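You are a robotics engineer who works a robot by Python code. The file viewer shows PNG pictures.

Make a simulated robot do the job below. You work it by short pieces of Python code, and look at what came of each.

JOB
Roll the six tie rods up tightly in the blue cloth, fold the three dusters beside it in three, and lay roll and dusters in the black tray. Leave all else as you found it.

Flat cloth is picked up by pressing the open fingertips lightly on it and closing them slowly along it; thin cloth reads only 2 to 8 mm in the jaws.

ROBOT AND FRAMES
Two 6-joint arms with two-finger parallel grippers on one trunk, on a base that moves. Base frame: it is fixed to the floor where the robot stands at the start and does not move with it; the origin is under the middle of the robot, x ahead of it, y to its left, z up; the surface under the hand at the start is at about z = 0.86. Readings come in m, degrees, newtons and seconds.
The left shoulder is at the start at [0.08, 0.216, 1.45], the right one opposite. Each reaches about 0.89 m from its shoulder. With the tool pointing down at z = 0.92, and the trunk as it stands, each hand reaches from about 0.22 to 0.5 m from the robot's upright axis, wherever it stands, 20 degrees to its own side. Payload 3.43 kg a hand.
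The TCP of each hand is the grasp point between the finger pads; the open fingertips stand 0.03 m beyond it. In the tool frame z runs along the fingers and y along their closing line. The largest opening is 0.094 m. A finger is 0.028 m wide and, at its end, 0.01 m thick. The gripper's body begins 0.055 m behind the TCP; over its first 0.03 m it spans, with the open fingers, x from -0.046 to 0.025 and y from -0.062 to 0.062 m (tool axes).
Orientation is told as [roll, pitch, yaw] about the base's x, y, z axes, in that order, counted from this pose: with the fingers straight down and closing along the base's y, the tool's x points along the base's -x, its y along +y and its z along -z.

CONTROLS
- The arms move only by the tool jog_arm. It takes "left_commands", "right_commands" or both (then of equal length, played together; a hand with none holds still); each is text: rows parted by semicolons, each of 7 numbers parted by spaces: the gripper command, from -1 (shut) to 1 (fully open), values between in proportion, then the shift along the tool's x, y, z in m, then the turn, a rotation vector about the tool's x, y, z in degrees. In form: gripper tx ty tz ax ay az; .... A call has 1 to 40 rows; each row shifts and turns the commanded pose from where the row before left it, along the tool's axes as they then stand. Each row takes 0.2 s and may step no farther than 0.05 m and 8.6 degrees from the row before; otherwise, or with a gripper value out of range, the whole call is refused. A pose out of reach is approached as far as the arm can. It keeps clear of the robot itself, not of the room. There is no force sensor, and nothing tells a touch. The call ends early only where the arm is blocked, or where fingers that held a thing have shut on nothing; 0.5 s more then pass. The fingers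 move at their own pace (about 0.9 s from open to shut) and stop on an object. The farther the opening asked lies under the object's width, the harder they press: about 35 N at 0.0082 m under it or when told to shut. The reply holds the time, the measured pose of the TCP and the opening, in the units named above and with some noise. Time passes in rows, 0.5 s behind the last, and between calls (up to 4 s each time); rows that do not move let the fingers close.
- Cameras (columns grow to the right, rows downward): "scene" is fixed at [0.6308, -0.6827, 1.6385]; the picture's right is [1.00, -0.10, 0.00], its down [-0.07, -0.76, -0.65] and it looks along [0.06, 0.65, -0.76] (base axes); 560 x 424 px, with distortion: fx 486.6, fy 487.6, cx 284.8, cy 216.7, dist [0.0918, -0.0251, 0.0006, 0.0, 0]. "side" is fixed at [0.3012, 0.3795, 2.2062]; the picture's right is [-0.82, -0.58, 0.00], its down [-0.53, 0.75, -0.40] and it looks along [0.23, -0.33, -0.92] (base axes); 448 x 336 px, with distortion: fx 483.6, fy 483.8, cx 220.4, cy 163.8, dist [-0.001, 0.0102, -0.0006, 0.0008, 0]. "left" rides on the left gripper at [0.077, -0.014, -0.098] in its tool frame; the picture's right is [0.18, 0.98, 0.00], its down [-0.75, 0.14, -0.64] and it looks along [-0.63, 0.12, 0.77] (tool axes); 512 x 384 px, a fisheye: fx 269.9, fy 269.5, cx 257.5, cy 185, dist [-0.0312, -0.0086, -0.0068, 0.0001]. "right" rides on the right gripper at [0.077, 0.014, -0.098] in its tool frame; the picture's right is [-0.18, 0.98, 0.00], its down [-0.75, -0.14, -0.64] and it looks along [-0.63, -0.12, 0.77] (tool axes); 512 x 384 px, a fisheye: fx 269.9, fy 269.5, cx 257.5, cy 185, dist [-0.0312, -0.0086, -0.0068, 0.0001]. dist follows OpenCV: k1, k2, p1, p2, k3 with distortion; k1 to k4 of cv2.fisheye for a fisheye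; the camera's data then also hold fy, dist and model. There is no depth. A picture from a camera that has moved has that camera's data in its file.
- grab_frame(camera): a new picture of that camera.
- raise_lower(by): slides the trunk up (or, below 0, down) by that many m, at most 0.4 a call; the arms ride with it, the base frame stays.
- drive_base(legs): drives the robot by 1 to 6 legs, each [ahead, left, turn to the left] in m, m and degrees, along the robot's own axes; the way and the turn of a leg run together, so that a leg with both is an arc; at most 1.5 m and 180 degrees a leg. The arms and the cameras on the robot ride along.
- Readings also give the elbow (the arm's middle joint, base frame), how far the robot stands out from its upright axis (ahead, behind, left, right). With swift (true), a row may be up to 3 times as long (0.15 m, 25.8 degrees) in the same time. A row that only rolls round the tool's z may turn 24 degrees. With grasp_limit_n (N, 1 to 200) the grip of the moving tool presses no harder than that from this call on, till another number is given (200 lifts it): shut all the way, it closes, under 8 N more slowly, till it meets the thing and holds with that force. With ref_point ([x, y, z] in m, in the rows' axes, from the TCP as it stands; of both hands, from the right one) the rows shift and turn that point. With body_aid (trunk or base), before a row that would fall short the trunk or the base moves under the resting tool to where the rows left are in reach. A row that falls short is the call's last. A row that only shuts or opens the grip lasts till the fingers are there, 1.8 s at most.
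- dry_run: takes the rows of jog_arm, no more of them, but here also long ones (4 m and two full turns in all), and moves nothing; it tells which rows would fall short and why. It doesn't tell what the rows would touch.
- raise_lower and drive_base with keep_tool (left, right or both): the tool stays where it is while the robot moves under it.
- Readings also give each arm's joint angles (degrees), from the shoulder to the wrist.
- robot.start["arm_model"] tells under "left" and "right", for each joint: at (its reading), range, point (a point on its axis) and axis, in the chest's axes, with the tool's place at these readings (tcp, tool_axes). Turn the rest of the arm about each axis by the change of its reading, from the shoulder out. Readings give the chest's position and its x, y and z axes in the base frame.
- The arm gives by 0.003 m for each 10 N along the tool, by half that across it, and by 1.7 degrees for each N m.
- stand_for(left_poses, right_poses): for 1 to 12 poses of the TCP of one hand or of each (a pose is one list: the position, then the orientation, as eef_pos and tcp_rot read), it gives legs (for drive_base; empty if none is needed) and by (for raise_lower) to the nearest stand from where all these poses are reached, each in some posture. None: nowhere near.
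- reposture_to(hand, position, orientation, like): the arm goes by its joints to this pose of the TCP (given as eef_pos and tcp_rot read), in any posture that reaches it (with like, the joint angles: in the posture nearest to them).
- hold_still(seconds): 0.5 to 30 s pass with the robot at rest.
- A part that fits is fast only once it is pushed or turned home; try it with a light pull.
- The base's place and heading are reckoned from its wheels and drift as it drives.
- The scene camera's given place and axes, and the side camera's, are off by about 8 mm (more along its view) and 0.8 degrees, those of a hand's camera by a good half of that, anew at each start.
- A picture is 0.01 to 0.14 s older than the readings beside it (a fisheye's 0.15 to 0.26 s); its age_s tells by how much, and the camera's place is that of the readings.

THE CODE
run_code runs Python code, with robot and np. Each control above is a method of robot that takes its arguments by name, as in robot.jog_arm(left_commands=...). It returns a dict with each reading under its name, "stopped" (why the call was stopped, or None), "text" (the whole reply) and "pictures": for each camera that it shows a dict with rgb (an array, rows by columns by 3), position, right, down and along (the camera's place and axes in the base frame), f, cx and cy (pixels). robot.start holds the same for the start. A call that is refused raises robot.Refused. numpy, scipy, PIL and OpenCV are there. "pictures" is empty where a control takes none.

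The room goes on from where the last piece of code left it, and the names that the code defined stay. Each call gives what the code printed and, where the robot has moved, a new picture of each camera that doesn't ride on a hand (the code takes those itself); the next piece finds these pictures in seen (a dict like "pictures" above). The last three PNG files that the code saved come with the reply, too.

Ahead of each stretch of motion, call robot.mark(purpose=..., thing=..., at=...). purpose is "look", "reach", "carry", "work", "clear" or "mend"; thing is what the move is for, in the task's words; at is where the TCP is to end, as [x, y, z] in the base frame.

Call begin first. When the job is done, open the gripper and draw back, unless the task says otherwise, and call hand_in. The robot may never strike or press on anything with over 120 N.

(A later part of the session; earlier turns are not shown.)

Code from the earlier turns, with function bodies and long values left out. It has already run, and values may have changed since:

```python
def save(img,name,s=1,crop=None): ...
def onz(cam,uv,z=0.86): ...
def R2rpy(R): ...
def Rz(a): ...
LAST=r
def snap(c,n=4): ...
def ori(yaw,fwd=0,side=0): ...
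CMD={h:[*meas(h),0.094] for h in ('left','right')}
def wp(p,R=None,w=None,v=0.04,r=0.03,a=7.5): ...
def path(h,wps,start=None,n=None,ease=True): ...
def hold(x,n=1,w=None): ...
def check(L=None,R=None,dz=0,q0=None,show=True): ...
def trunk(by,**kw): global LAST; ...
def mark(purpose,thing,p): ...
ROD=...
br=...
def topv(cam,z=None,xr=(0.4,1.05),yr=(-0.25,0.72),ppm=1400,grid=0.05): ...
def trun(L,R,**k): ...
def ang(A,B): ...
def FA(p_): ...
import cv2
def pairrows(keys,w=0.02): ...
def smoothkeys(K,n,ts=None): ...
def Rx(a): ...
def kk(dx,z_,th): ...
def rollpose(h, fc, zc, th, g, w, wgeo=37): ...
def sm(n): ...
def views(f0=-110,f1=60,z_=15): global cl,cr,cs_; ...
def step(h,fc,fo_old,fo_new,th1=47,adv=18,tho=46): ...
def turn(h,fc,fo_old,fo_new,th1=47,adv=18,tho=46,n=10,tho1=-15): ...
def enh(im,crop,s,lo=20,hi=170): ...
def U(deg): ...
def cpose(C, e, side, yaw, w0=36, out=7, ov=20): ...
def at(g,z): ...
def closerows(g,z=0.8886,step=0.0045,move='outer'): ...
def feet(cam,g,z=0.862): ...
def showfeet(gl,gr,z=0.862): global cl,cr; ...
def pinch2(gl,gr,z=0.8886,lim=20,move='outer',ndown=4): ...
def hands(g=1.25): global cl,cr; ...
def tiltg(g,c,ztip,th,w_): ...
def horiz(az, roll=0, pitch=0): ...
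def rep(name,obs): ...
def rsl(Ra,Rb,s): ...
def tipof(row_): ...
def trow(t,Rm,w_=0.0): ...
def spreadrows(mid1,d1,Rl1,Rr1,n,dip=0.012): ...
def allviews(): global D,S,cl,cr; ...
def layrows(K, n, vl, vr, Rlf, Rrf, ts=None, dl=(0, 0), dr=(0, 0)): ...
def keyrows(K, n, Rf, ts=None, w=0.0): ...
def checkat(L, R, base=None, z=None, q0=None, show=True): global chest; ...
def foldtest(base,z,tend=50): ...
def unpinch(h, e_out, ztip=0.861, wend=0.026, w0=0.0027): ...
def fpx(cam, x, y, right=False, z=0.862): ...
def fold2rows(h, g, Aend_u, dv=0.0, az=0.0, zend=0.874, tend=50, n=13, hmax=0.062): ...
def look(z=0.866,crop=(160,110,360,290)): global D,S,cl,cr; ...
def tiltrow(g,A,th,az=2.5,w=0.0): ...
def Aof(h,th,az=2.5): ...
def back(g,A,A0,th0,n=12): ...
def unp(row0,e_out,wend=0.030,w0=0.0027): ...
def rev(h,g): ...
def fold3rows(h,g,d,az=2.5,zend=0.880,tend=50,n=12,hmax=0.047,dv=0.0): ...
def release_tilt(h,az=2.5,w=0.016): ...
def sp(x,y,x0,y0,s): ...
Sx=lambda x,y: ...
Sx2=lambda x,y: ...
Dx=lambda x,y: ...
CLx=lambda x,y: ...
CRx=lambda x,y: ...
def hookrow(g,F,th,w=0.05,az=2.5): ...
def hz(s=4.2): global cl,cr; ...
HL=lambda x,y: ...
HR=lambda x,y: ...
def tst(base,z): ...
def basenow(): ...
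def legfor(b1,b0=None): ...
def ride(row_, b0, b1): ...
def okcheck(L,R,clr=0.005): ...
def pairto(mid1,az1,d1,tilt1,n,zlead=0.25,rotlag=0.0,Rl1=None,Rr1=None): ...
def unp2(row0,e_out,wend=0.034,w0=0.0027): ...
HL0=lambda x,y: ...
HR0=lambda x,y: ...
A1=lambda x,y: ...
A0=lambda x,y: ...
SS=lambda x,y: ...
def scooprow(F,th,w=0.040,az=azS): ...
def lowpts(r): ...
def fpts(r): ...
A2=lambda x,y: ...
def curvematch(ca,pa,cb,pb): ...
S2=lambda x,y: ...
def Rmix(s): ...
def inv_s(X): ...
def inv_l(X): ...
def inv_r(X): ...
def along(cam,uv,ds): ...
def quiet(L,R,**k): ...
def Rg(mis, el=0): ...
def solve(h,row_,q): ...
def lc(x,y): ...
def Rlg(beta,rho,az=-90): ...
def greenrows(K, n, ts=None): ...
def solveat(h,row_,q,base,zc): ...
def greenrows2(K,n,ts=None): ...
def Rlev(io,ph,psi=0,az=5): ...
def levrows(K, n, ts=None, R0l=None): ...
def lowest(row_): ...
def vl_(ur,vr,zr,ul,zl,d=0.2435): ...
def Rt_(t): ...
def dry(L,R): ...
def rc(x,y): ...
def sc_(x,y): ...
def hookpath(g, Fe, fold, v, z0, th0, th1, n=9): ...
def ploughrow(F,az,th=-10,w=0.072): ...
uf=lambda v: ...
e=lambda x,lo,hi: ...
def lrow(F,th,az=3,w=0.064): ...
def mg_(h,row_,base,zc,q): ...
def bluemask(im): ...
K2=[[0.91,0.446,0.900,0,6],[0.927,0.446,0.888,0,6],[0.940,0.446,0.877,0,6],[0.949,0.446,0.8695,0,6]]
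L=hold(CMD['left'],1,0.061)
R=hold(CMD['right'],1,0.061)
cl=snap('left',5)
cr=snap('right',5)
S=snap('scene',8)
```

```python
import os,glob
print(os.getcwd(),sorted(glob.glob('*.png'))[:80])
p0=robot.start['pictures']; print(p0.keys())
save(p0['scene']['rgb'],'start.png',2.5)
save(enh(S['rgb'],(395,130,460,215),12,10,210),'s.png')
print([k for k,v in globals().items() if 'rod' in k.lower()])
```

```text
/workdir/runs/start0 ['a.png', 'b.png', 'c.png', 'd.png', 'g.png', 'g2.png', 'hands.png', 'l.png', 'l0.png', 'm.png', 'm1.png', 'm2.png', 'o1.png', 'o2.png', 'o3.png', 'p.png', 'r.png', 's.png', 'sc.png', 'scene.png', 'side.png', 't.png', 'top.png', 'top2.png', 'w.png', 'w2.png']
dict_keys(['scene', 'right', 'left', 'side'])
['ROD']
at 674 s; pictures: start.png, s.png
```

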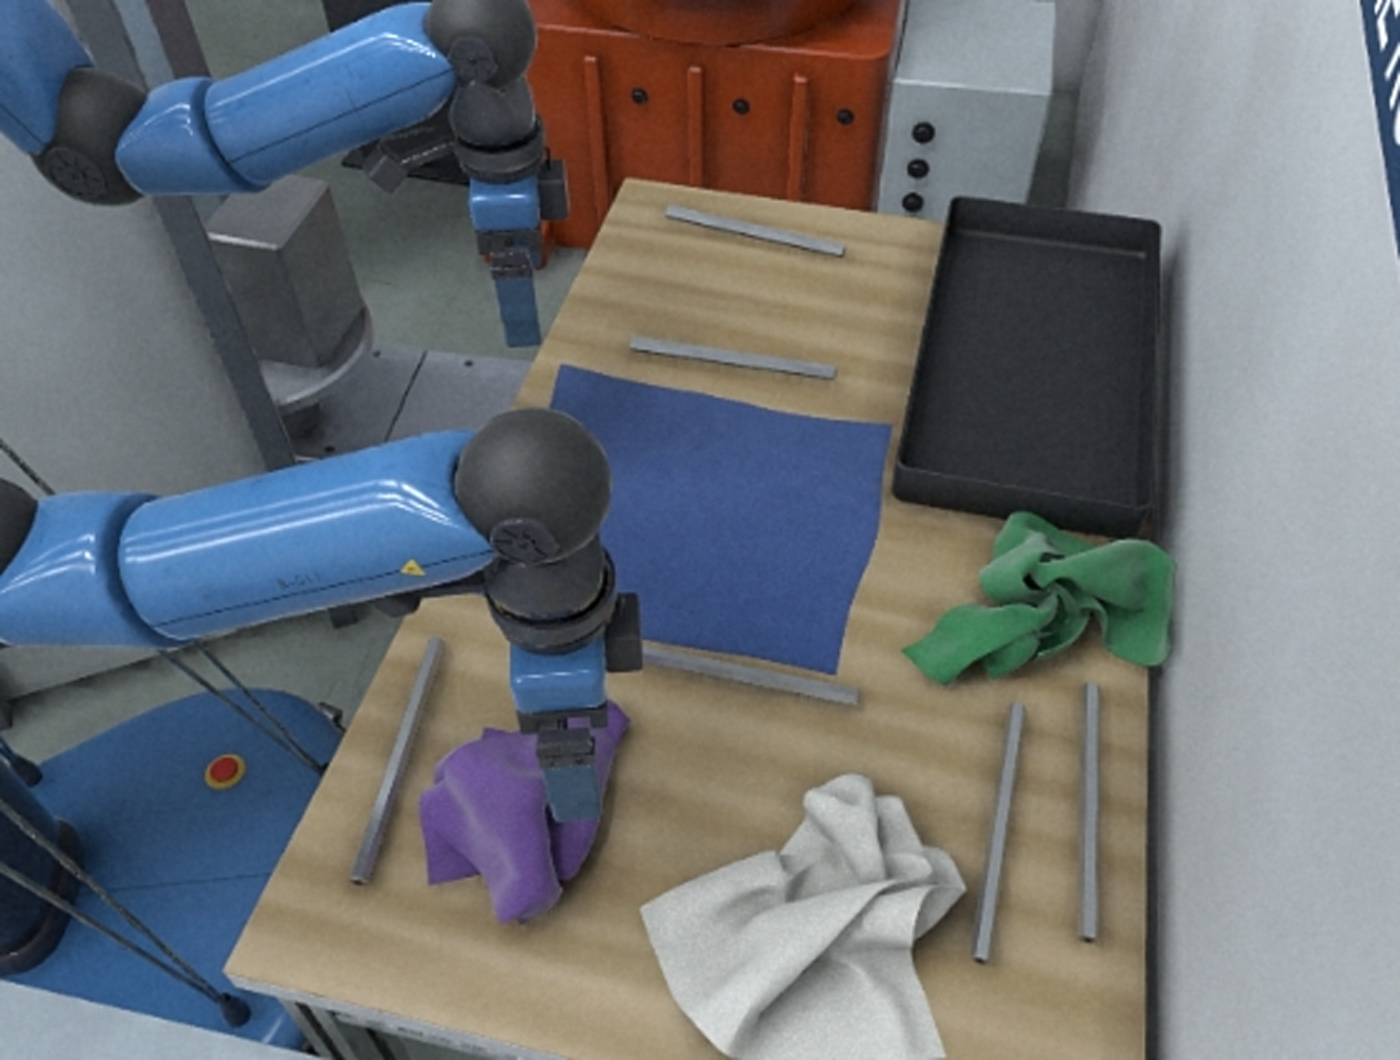

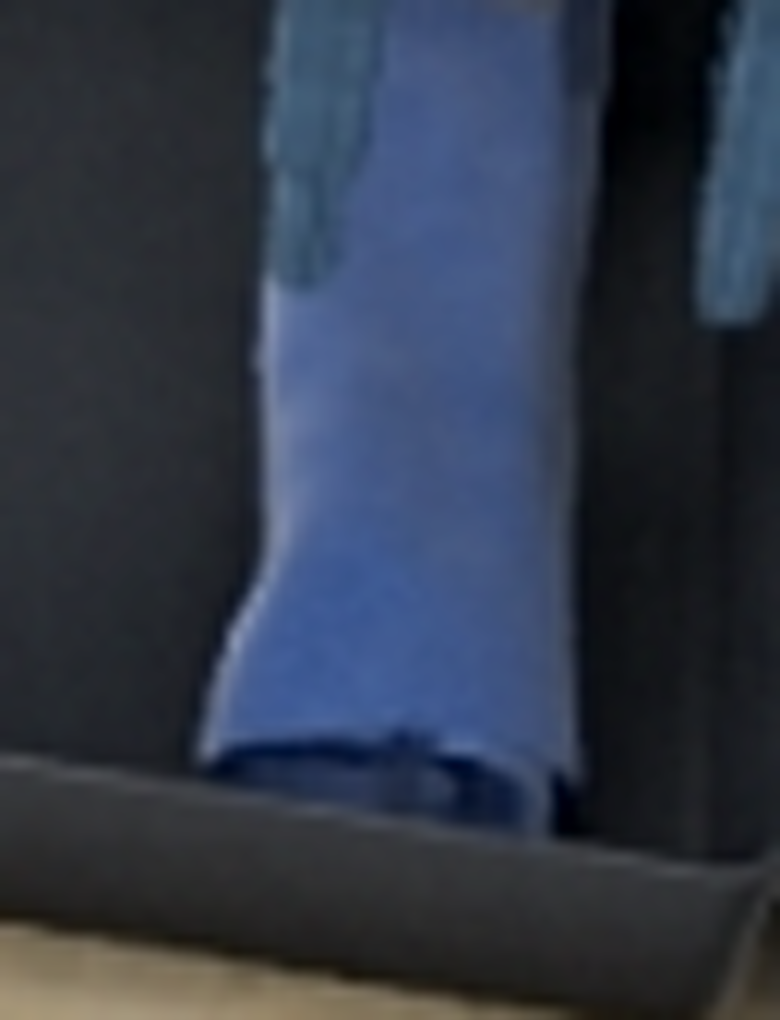

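```python
print(ROD if not callable(ROD) else '')
for nm,cam in (('L',cl),('R',cr)):
    m=bluemask(cam['rgb'])
    for y in (30,60,90,120,150,180,210,235):
        xs=np.where(m[y])[0]; xs=xs[(xs>190)&(xs<320)]
        if len(xs)<5: continue
        runs=np.split(xs,np.where(np.diff(xs)>2)[0]+1); r_=max(runs,key=len)
        o=[onz(cam,np.array([x,y]),0.877) for x in (r_[0]-0.5,r_[-1]+0.5)]
        print(nm,y,o[0].round(3),o[1].round(3),'w %.1f'%(abs(o[0][0]-o[1][0])*1e3))
save(np.hstack([enh(cl['rgb'],(160,0,340,260),4,10,170),enh(cr['rgb'],(170,0,350,260),4,10,170)]),'hands.png')
```

```text
{'A': (array([0.6013, 0.6252, 0.8629]), np.float64(-7.021942240590694)), 'B': (array([0.6246, 0.423 , 0.8631]), np.float64(1.9907363086762178)), 'C': (array([0.706 , 0.0702, 0.8633]), np.float64(0.2238702148486545)), 'D': (array([ 0.4862, -0.0542,  0.8632]), np.float64(96.84246115326565)), 'E': (array([ 0.9182, -0.0087,  0.8633]), np.float64(87.10711966131441)), 'F': (array([0.9775, 0.023 , 0.863 ]), np.float64(91.14751291208441))}
L 30 [0.919 0.563 0.877] [0.98  0.573 0.877] w 61.3
L 60 [0.921 0.541 0.877] [0.977 0.549 0.877] w 55.9
L 90 [0.921 0.517 0.877] [0.972 0.524 0.877] w 51.2
L 120 [0.922 0.492 0.877] [0.97  0.498 0.877] w 48.1
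L 150 [0.92  0.463 0.877] [0.968 0.468 0.877] w 48.3
L 180 [0.919 0.43  0.877] [0.966 0.435 0.877] w 47.2
L 210 [0.922 0.391 0.877] [0.965 0.395 0.877] w 43.3
L 235 [0.929 0.351 0.877] [0.964 0.354 0.877] w 35.8
R 30 [0.978 0.325 0.877] [0.917 0.336 0.877] w 60.4
R 60 [0.975 0.349 0.877] [0.922 0.357 0.877] w 53.1
R 90 [0.974 0.373 0.877] [0.922 0.38  0.877] w 51.3
R 120 [0.972 0.398 0.877] [0.92  0.405 0.877] w 52.1
R 150 [0.97  0.427 0.877] [0.915 0.433 0.877] w 54.3
R 180 [0.971 0.459 0.877] [0.919 0.464 0.877] w 51.2
R 210 [0.971 0.498 0.877] [0.923 0.502 0.877] w 47.9
R 235 [0.978 0.537 0.877] [0.923 0.542 0.877] w 54.2
at 674 s; pictures: hands.png
```

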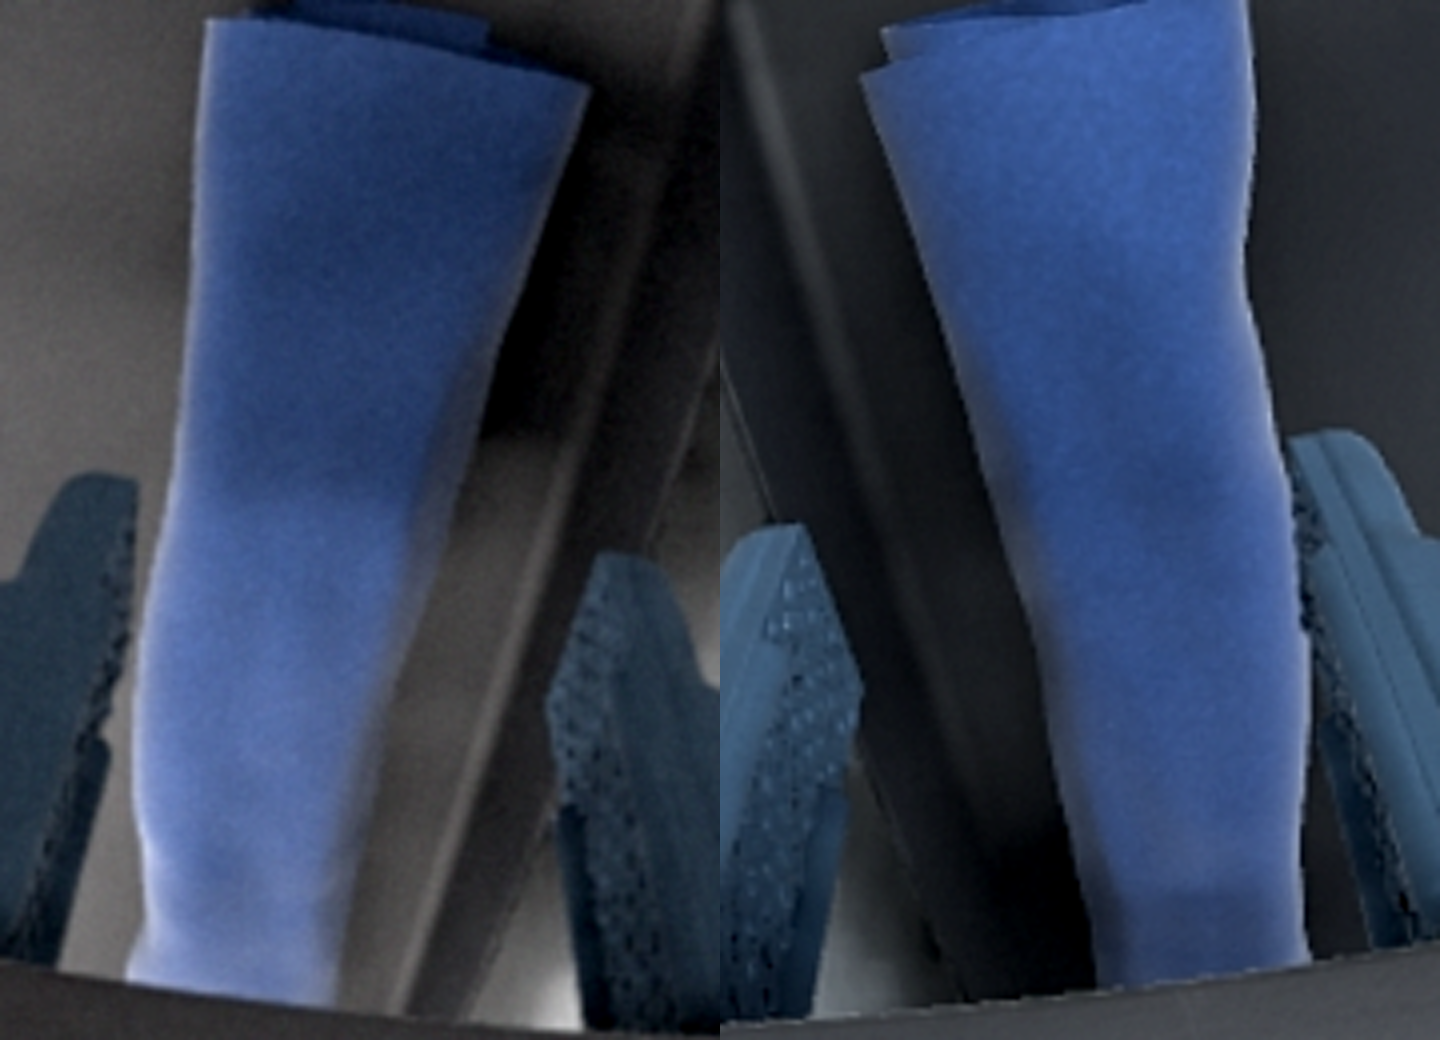

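```python
def grip(u,vin,sgn,az,w0=0.038):
    # inner finger's face at (u,vin); sgn=+1 left hand; az: duster's azimuth
    e=az-90*sgn
    return dict(inner=np.array([u,vin,0.]),e=e,az=az,sgn=sgn,w0=w0)
def grow(g,z,w_cmd,w_geo=None,lean=0.0,fwd=0.0):
    w_geo=w_cmd if w_geo is None else w_geo
    Rm=Rz(g['az'])@ori(0,fwd,lean*g['sgn'])
    return trow(g['inner']-U(g['e'])*w_geo/2+[0,0,z],Rm,w_cmd)
gL=grip(0.695,0.184,1,2); gR=grip(0.702,0.034,-1,2)
aL=grow(gL,0.886,0.038,lean=1.3); aR=grow(gR,0.886,0.038,lean=1.3)
def glide(h,end,n,rot0=0.0,zhold=0.6,lead=0.0,zup=0.0):
    p0,R0_,w0_=CMD[h]; out=[]
    for s in sm(n):
        sx=s+lead*s*(1-s); sr=np.clip((s-rot0)/(1-rot0),0,1); sz_=np.clip((s-zhold)/(1-zhold),0,1)**1.5
        p_=p0+(end[0]-p0)*[sx,sx,sz_]+[0,0,zup*np.sin(np.pi*min(1,s/0.9))]
        out.append([p_,rsl(R0_,end[1],sr),w0_+(end[2]-w0_)*s])
    return out
print(sm(16).round(2))
L=glide('left',aL,19,rot0=0.1,lead=-0.15); R=glide('right',aR,19,rot0=0.1,lead=0.3)
print(max(ang(a[1],b[1]) for a,b in zip(L,L[1:])),max(np.linalg.norm(a[0]-b[0]) for a,b in zip(R,R[1:])))
for i in range(0,19,2): print(tipof(L[i]).round(3),tipof(R[i]).round(3),R2rpy(L[i][1]).round(0))
check(L,R); dry(L,R)
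```

```text
[0.04 0.09 0.15 0.21 0.28 0.35 0.43 0.5  0.57 0.65 0.72 0.79 0.85 0.91
 0.96 1.  ]
6.459685026773207 0.029262012888871713
[0.942 0.502 0.941] [0.938 0.365 0.941] [  6.   0. -90.]
[0.922 0.479 0.941] [0.912 0.325 0.941] [  6.  -0. -88.]
[0.898 0.45  0.941] [0.881 0.279 0.941] [  5.  -0. -77.]
[0.87  0.416 0.941] [0.848 0.23  0.941] [  5.  -1. -65.]
[0.839 0.379 0.941] [0.816 0.182 0.941] [  4.  -1. -52.]
[0.807 0.34  0.941] [0.785 0.136 0.941] [  3.  -1. -39.]
[0.774 0.3   0.933] [0.758 0.096 0.933] [  3.  -1. -27.]
[0.744 0.263 0.918] [0.735 0.062 0.918] [  2.  -1. -16.]
[0.716 0.23  0.901] [0.716 0.035 0.901] [ 2. -0. -6.]
[0.694 0.203 0.886] [0.703 0.015 0.886] [1. 0. 2.]
left n 19 margins [ 57.  78.  37. 161.  18.  89.] bad [] maxstep 9 q end [-50.  31.  57.  -1. -89.  48.]
right n 19 margins [ 82.  68.  39. 162.  10. 102.] bad [] maxstep 10 q end [ 25.   2.  98.  -1. -99. -22.]
arm clearance 0.033 at row 0
dry: every row is in reach
at 674 s; pictures: scene, side
```

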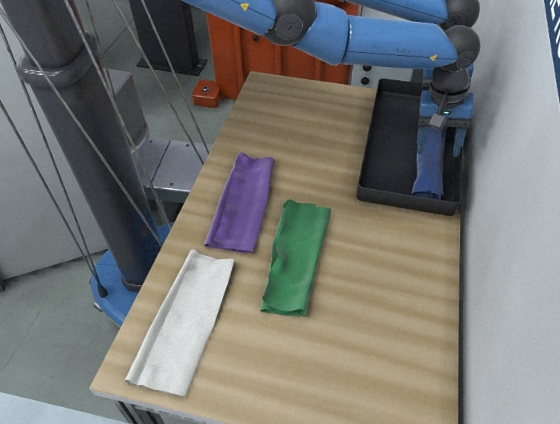

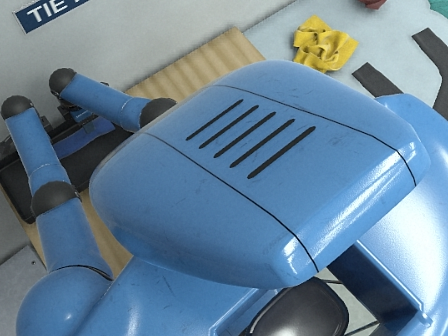

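```python
L=glide('left',aL,16,rot0=0.1,lead=-0.15); R=glide('right',aR,16,rot0=0.1,lead=0.3)
check(L,R); dry(L,R)
mark('reach','green duster',grow(gR,0.859,0.038)[0])
trun(L,R)
def gripview(cam,g,z=0.864,wd=0.16):
    c=g['inner']-U(g['e'])*g['w0']/2
    xr=(round(c[0]-0.08,2),round(c[0]-0.08,2)+wd); yr=(round(c[1]-0.08,2),round(c[1]-0.08,2)+wd)
    im=np.ascontiguousarray(br(topv(cam,z,xr=xr,yr=yr,ppm=5000,grid=0.02),1.25))
    for a0,a1 in ((0,0.01),(-g['w0'],-g['w0']-0.01)):
        P_=[g['inner']+U(g['e'])*a+U(g['az'])*b for a,b in ((a0,-0.014),(a0,0.014),(a1,0.014),(a1,-0.014))]
        cv2.polylines(im,[np.array([[(yr[1]-p_[1])*5000,(xr[1]-p_[0])*5000] for p_ in P_],np.int32)],True,(255,0,0),1)
    return im
def gv(gL,gR):
    global cl,cr
    cl=snap('left',3); cr=snap('right',3)
    a,b=gripview(cl,gL),gripview(cr,gR); n=min(len(a),len(b))
    save(np.hstack([a[:n],b[:n]]),'top.png'); save(np.hstack([br(cl['rgb'],1.25),br(cr['rgb'],1.25)]),'hands.png',1.8)
gv(gL,gR)
```

```text
left n 16 margins [ 57.  78.  38. 161.  18.  89.] bad [] maxstep 11 q end [-50.  31.  57.  -1. -89.  48.]
right n 16 margins [ 82.  68.  41. 162.  10. 102.] bad [] maxstep 11 q end [ 25.   2.  98.  -1. -99. -22.]
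arm clearance 0.035 at row 0
dry: every row is in reach
left joints allow a turn about the tool's z of: [220.0, -120.0]
right joints allow a turn about the tool's z of: [190.0, -150.0]
left [0.6932 0.2025 0.9142] rpy [1.4 0.1 1.8] w 0.0388 err mm [-1.2  0.2 -1.8] deg 0.3 q [-50.  30.  57.  -1. -88.  48.]
right [0.7022 0.0149 0.9157] rpy [-1.1  0.3  2.2] w 0.0376 err mm [-0.4 -0.8 -0.3] deg 0.4 q [  25.    2.   98.   -1. -100.  -23.]
t 678.1 chest [0.26  0.356 1.464]
at 678 s; pictures: scene, side, top.png, hands.png
```

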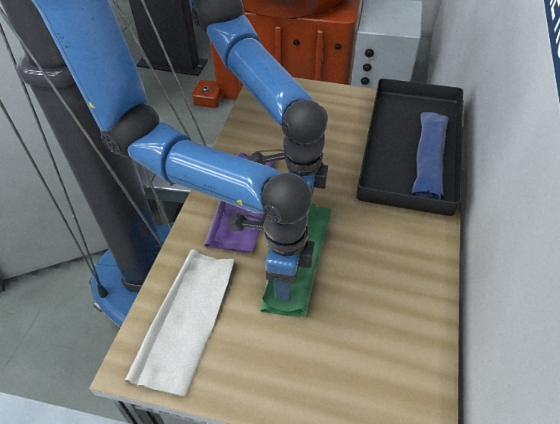

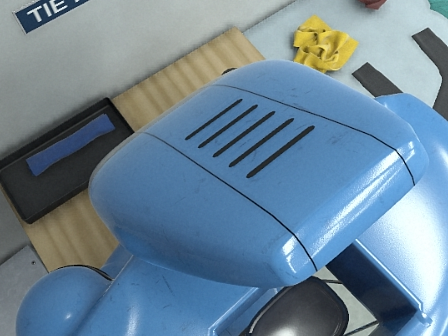

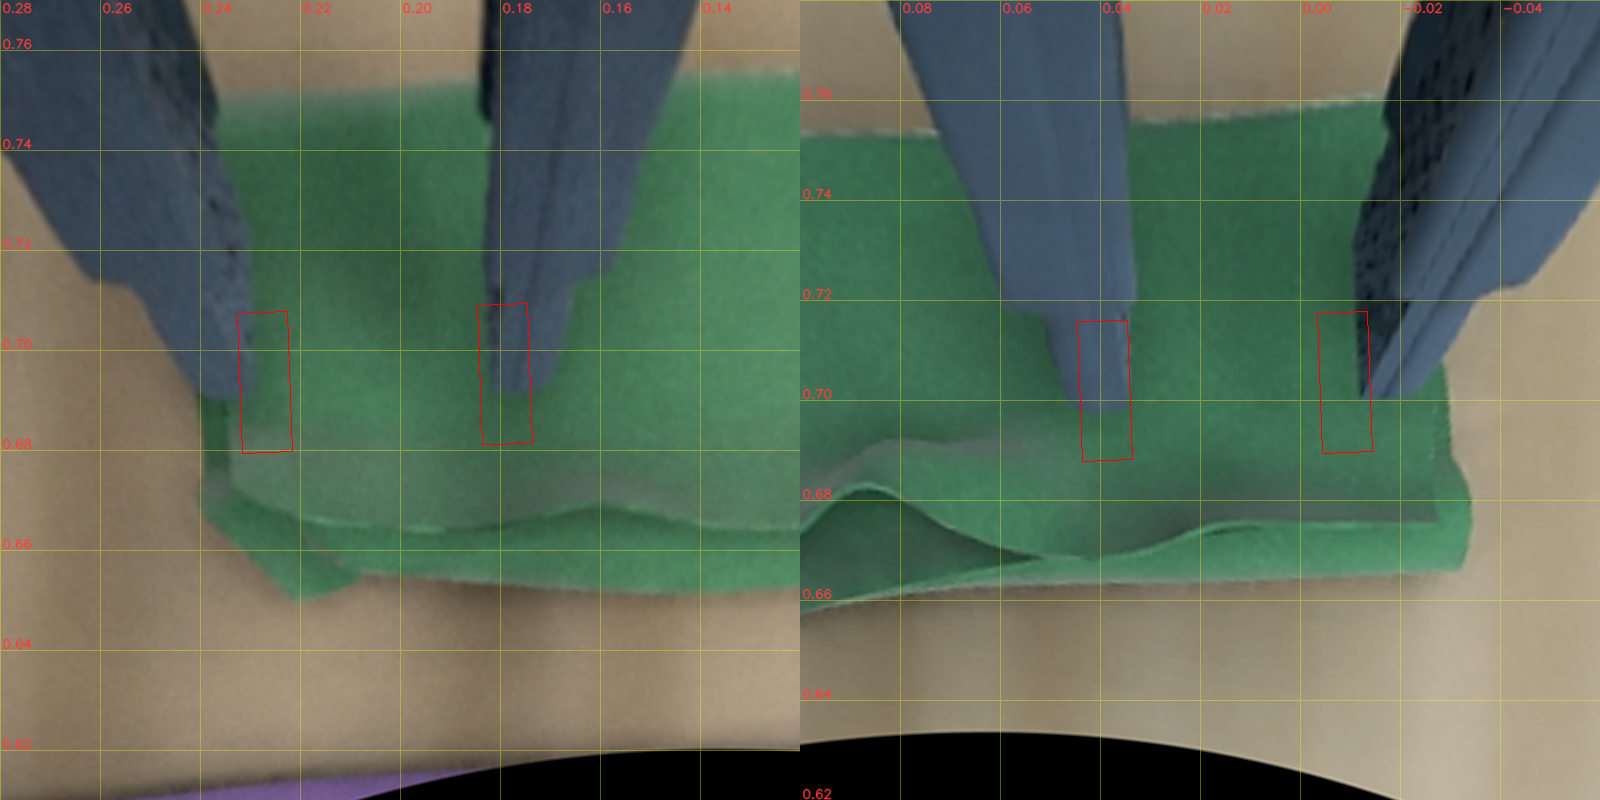

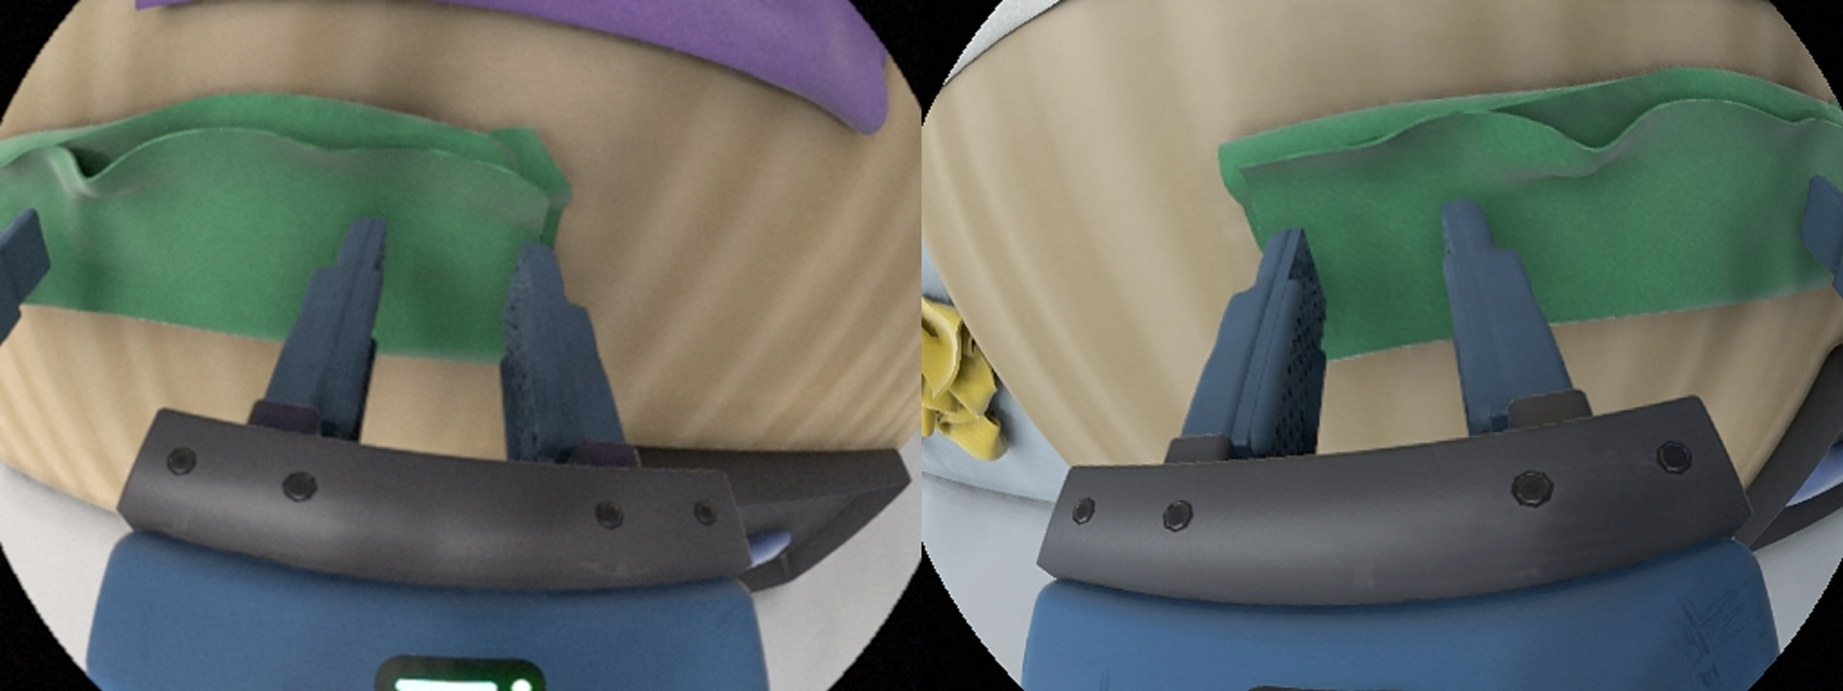

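```python
def pinchrows(h,g,z,ndown=4,step=0.0055,wf=0.006):
    a=grow(g,z,g['w0'],lean=1.3)
    rows=path(h,[wp(a[0],a[1],g['w0'],v=0.012)],n=ndown)
    n=int(np.ceil(g['w0']/step))
    for i in range(1,n+1):
        w_=g['w0']*(1-i/n); wl=max(g['w0']*(1-max(i-1,0)/n),wf)
        rows.append(grow(g,z,w_,wl,lean=1.3*(1-i/(n+1))))
    r_=grow(g,z+0.0003,0.0,wf,lean=0); rows.append(r_)
    return rows
gL=grip(0.697,0.180,1,2); gR=grip(0.706,0.030,-1,2)
L=pinchrows('left',gL,0.8606); R=pinchrows('right',gR,0.8592)
dry(L,R)
mark('reach','green duster',R[-1][0])
trun(L,R,grasp_limit_n=20)
hands()
S=snap('scene',5); save(enh(S['rgb'],(230,170,360,330),6,10,200),'s.png')
```

```text
dry: every row is in reach
left joints allow a turn about the tool's z of: [220.0, -120.0]
right joints allow a turn about the tool's z of: [190.0, -150.0]
left [0.6957 0.1822 0.8939] rpy [0.  0.  1.7] w 0.0049 err mm [-1.2 -0.8  3. ] deg 0.3 q [-51.  35.  45.   0. -80.  48.]
right [0.7056 0.0253 0.8927] rpy [-0.1 -0.1  1.9] w 0.0023 err mm [-0.5 -1.7  3.2] deg 0.2 q [ 24.   2.  93.   0. -95. -21.]
t 680.8 chest [0.258 0.356 1.464]
at 681 s; pictures: scene, side, hands.png, s.png
```

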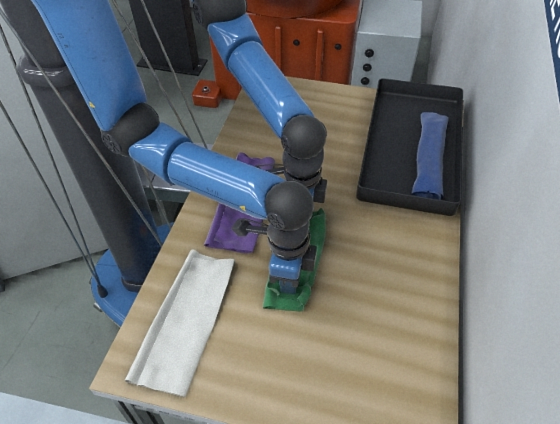

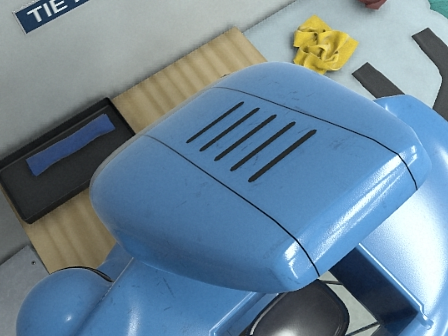

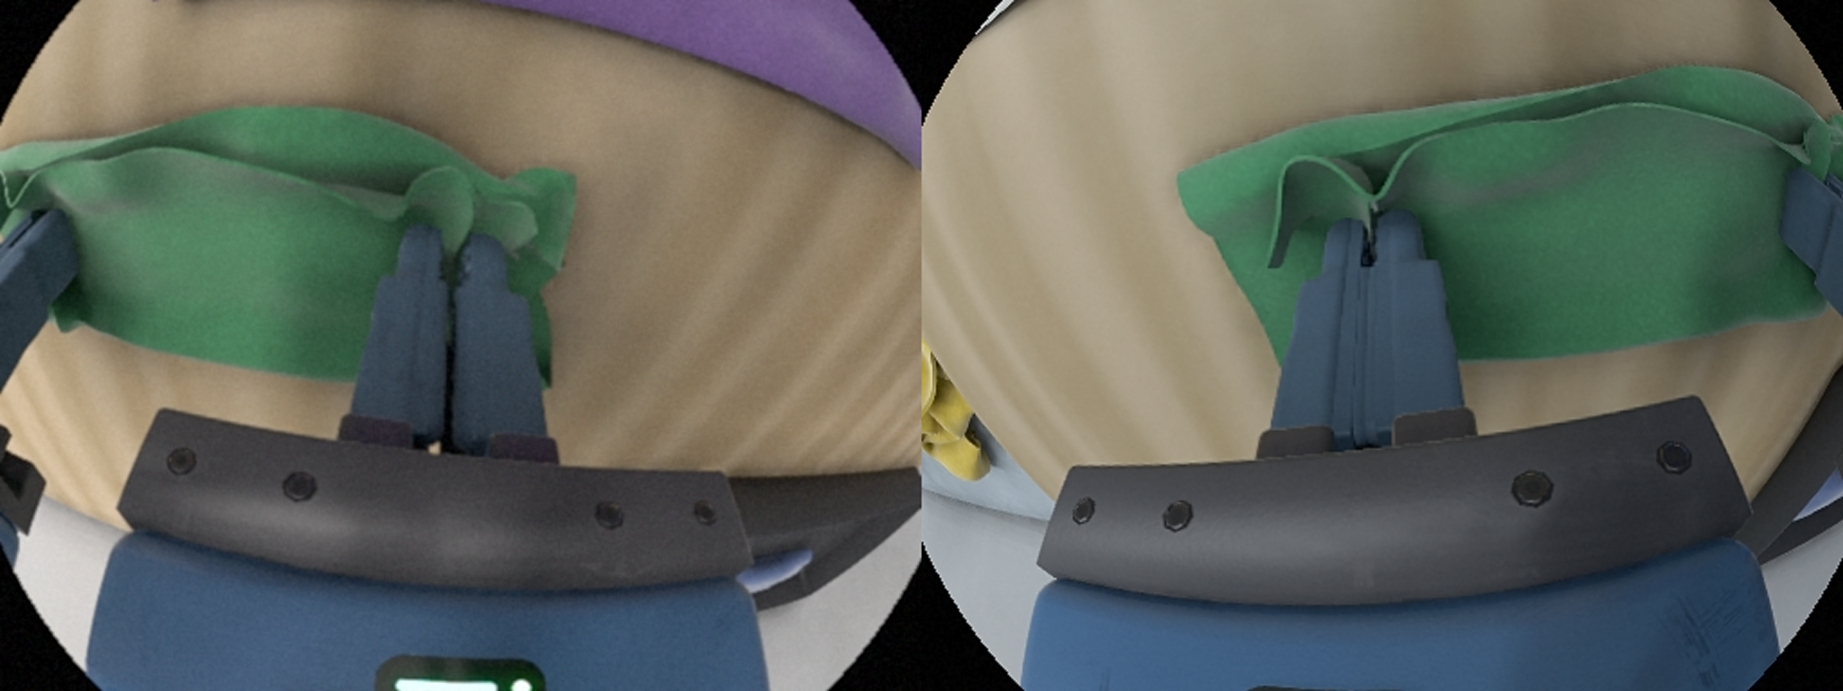

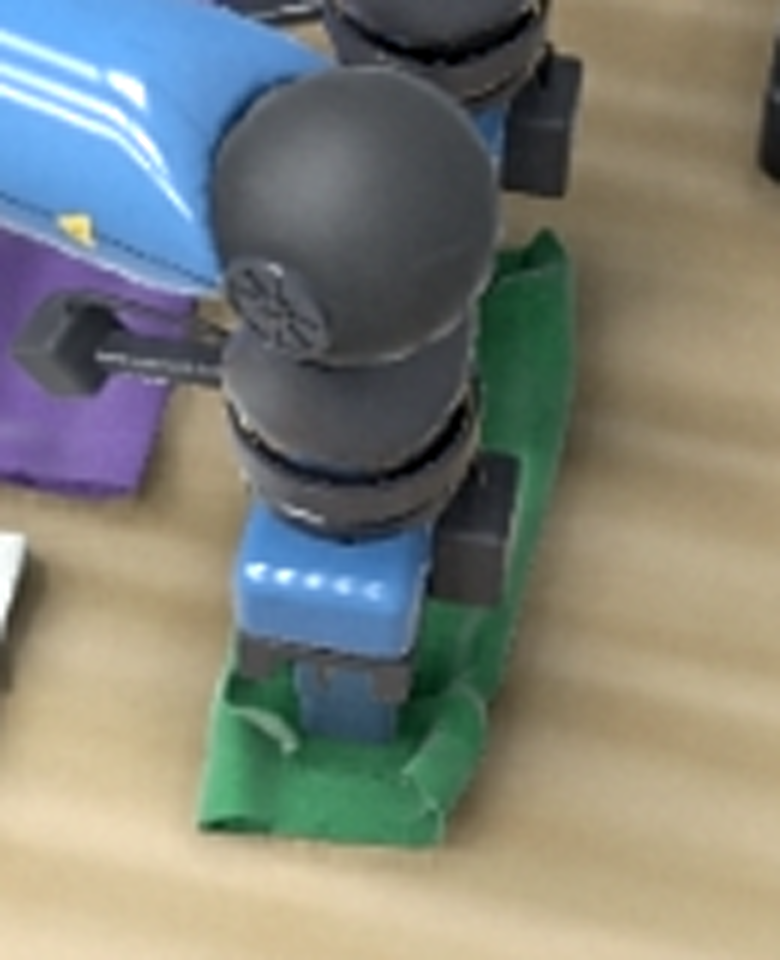

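```python
cl=snap('left',5); cr=snap('right',5)
save(np.hstack([enh(cl['rgb'],(190,60,340,230),6,20,170),enh(cr['rgb'],(130,60,280,230),6,20,170)]),'hands.png')
a,b=gripview(cl,gL),gripview(cr,gR); n=min(len(a),len(b)); save(np.hstack([a[:n],b[:n]]),'top.png')
```

```text
at 681 s; pictures: hands.png, top.png
```

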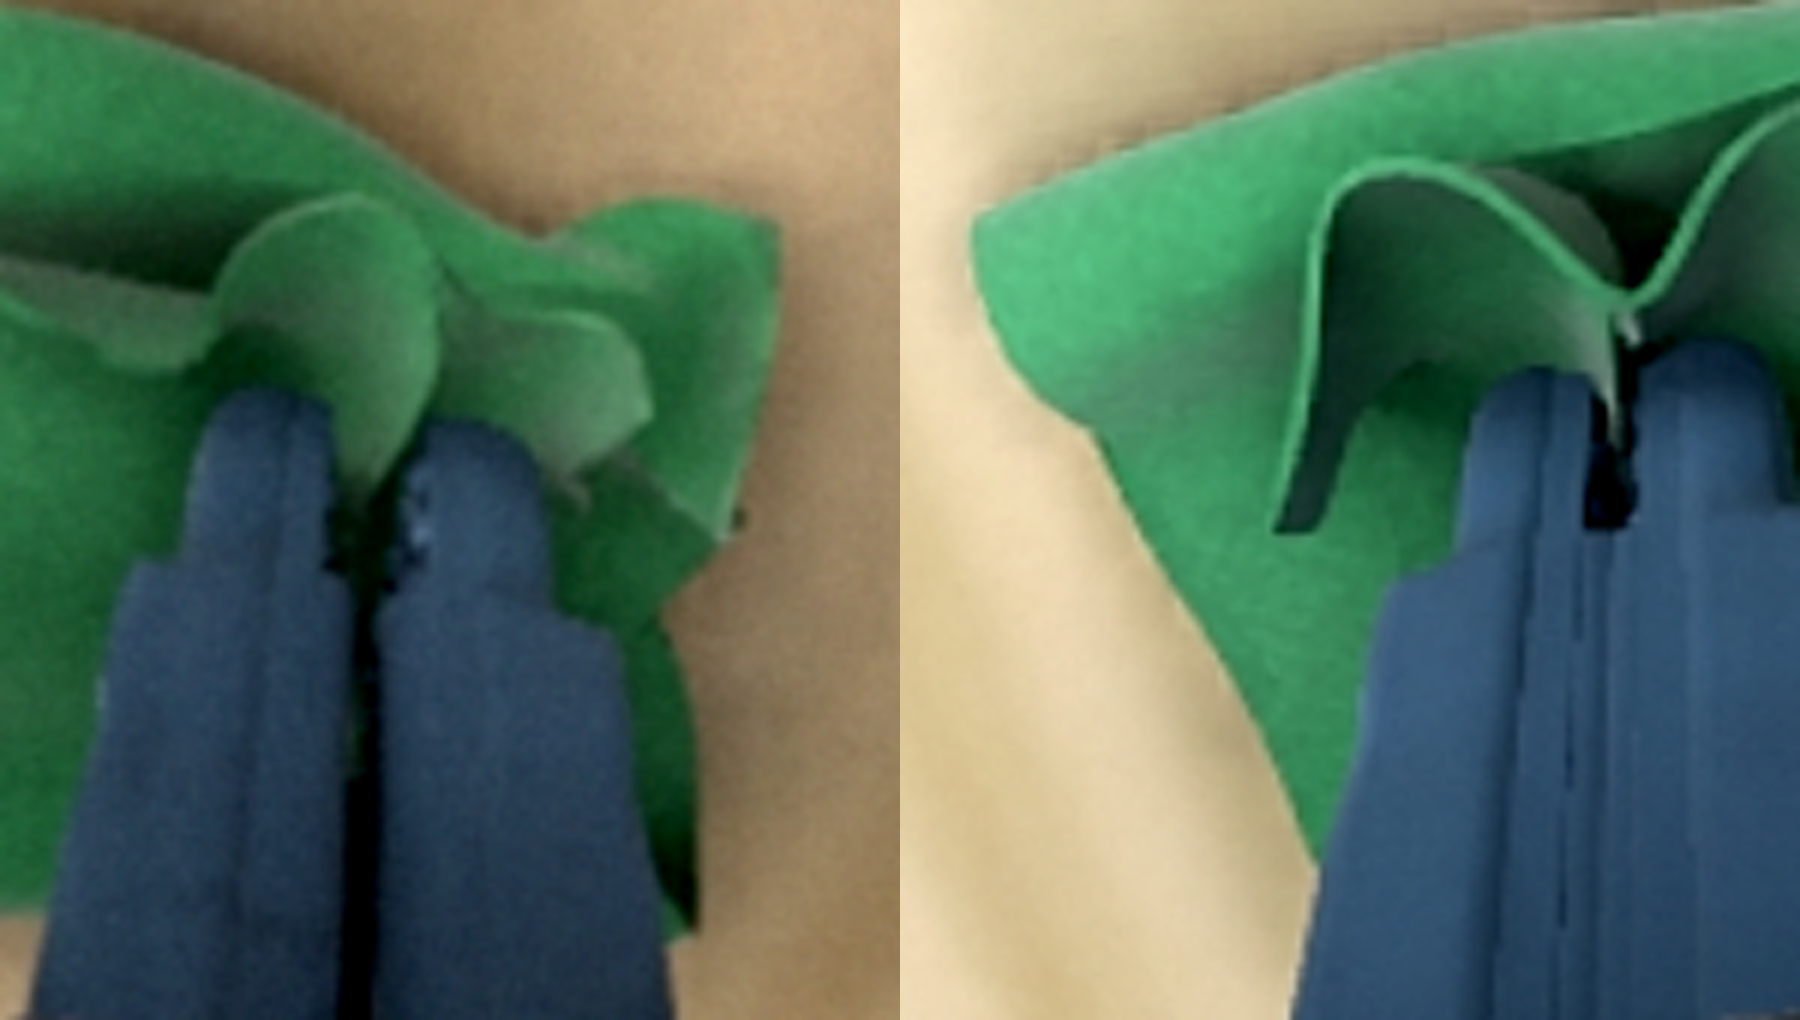

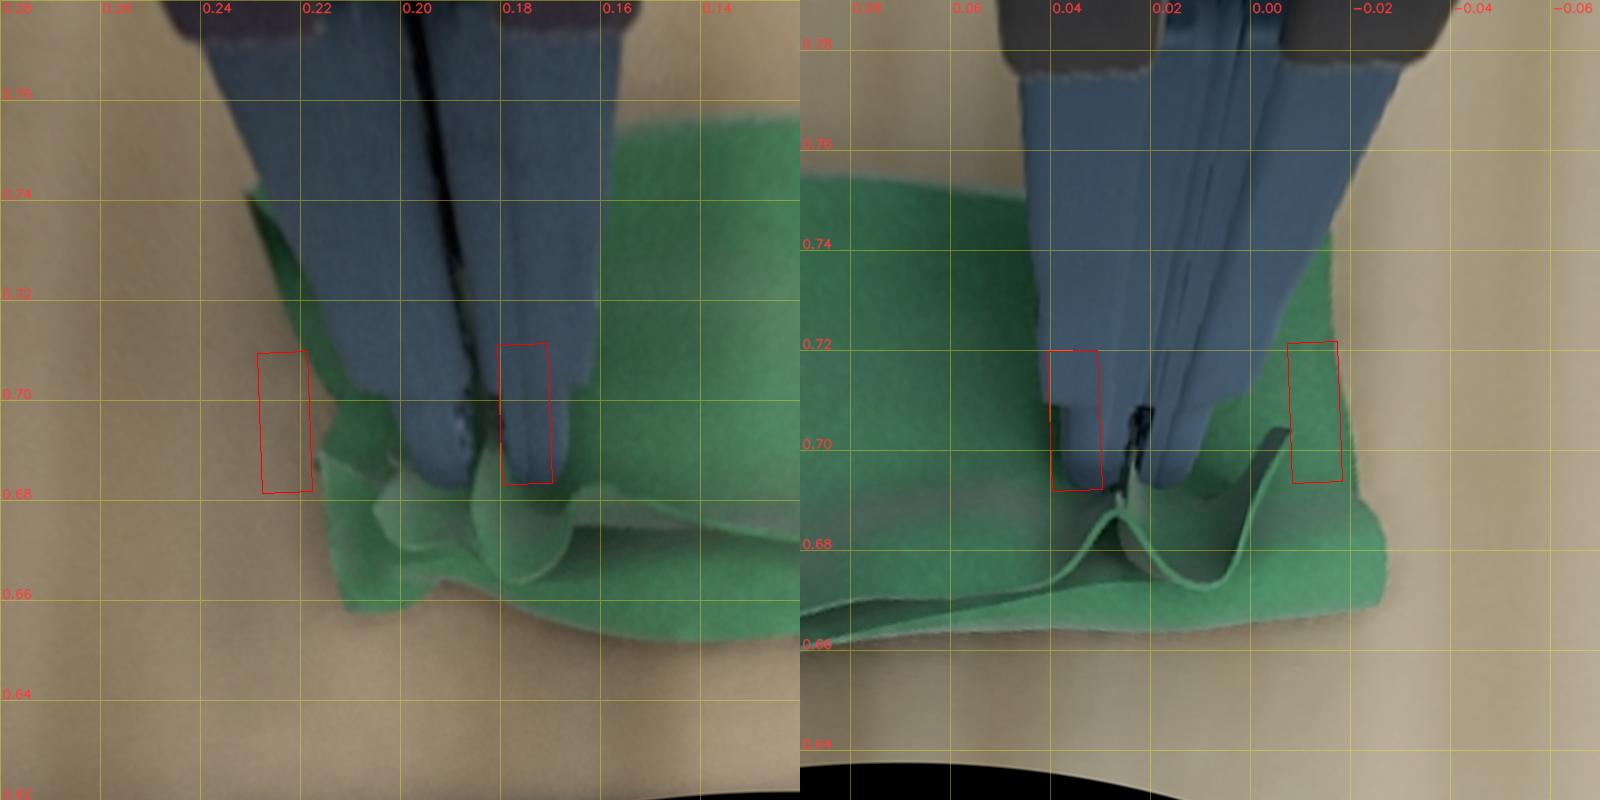

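```python
def unpinchrows(g,z,wend,wf=0.003,step=0.0075,lean=0.0):
    n=int(np.ceil((wend-0.013)/step))+1; ws=list(np.linspace(0.013,wend,n))+[wend,wend]
    lag=[wf,wf+0.004]+ws[:-2]
    return [grow(g,z,w_,l_,lean=lean) for w_,l_ in zip(ws,lag)]
R=unpinchrows(gR,0.860,0.040)
gR2=grip(0.706,0.035,-1,2,w0=0.054)
a=grow(gR,0.866,0.046,0.040); b=grow(gR2,0.871,0.054,lean=1.3)
R+=[a,b]
dry(None,R)
mark('mend','green duster: pinch its right end anew',b[0])
trun(None,R)
gv(gL,gR2)
```

```text
dry: every row is in reach
right joints allow a turn about the tool's z of: [190.0, -140.0]
left [0.6958 0.1818 0.894 ] rpy [0.2 0.1 2.1] w 0.0038 err mm [-1.1 -1.2  3.1] deg 0.2 q [-51.  35.  45.   0. -80.  49.]
right [0.7062 0.0076 0.9003] rpy [-1.3  0.2  2. ] w 0.054 err mm [-0.7 -1.1 -0.7] deg 0.2 q [ 26.   3.  94.  -1. -96. -23.]
t 683.5 chest [0.259 0.356 1.464]
at 684 s; pictures: scene, side, top.png, hands.png
```

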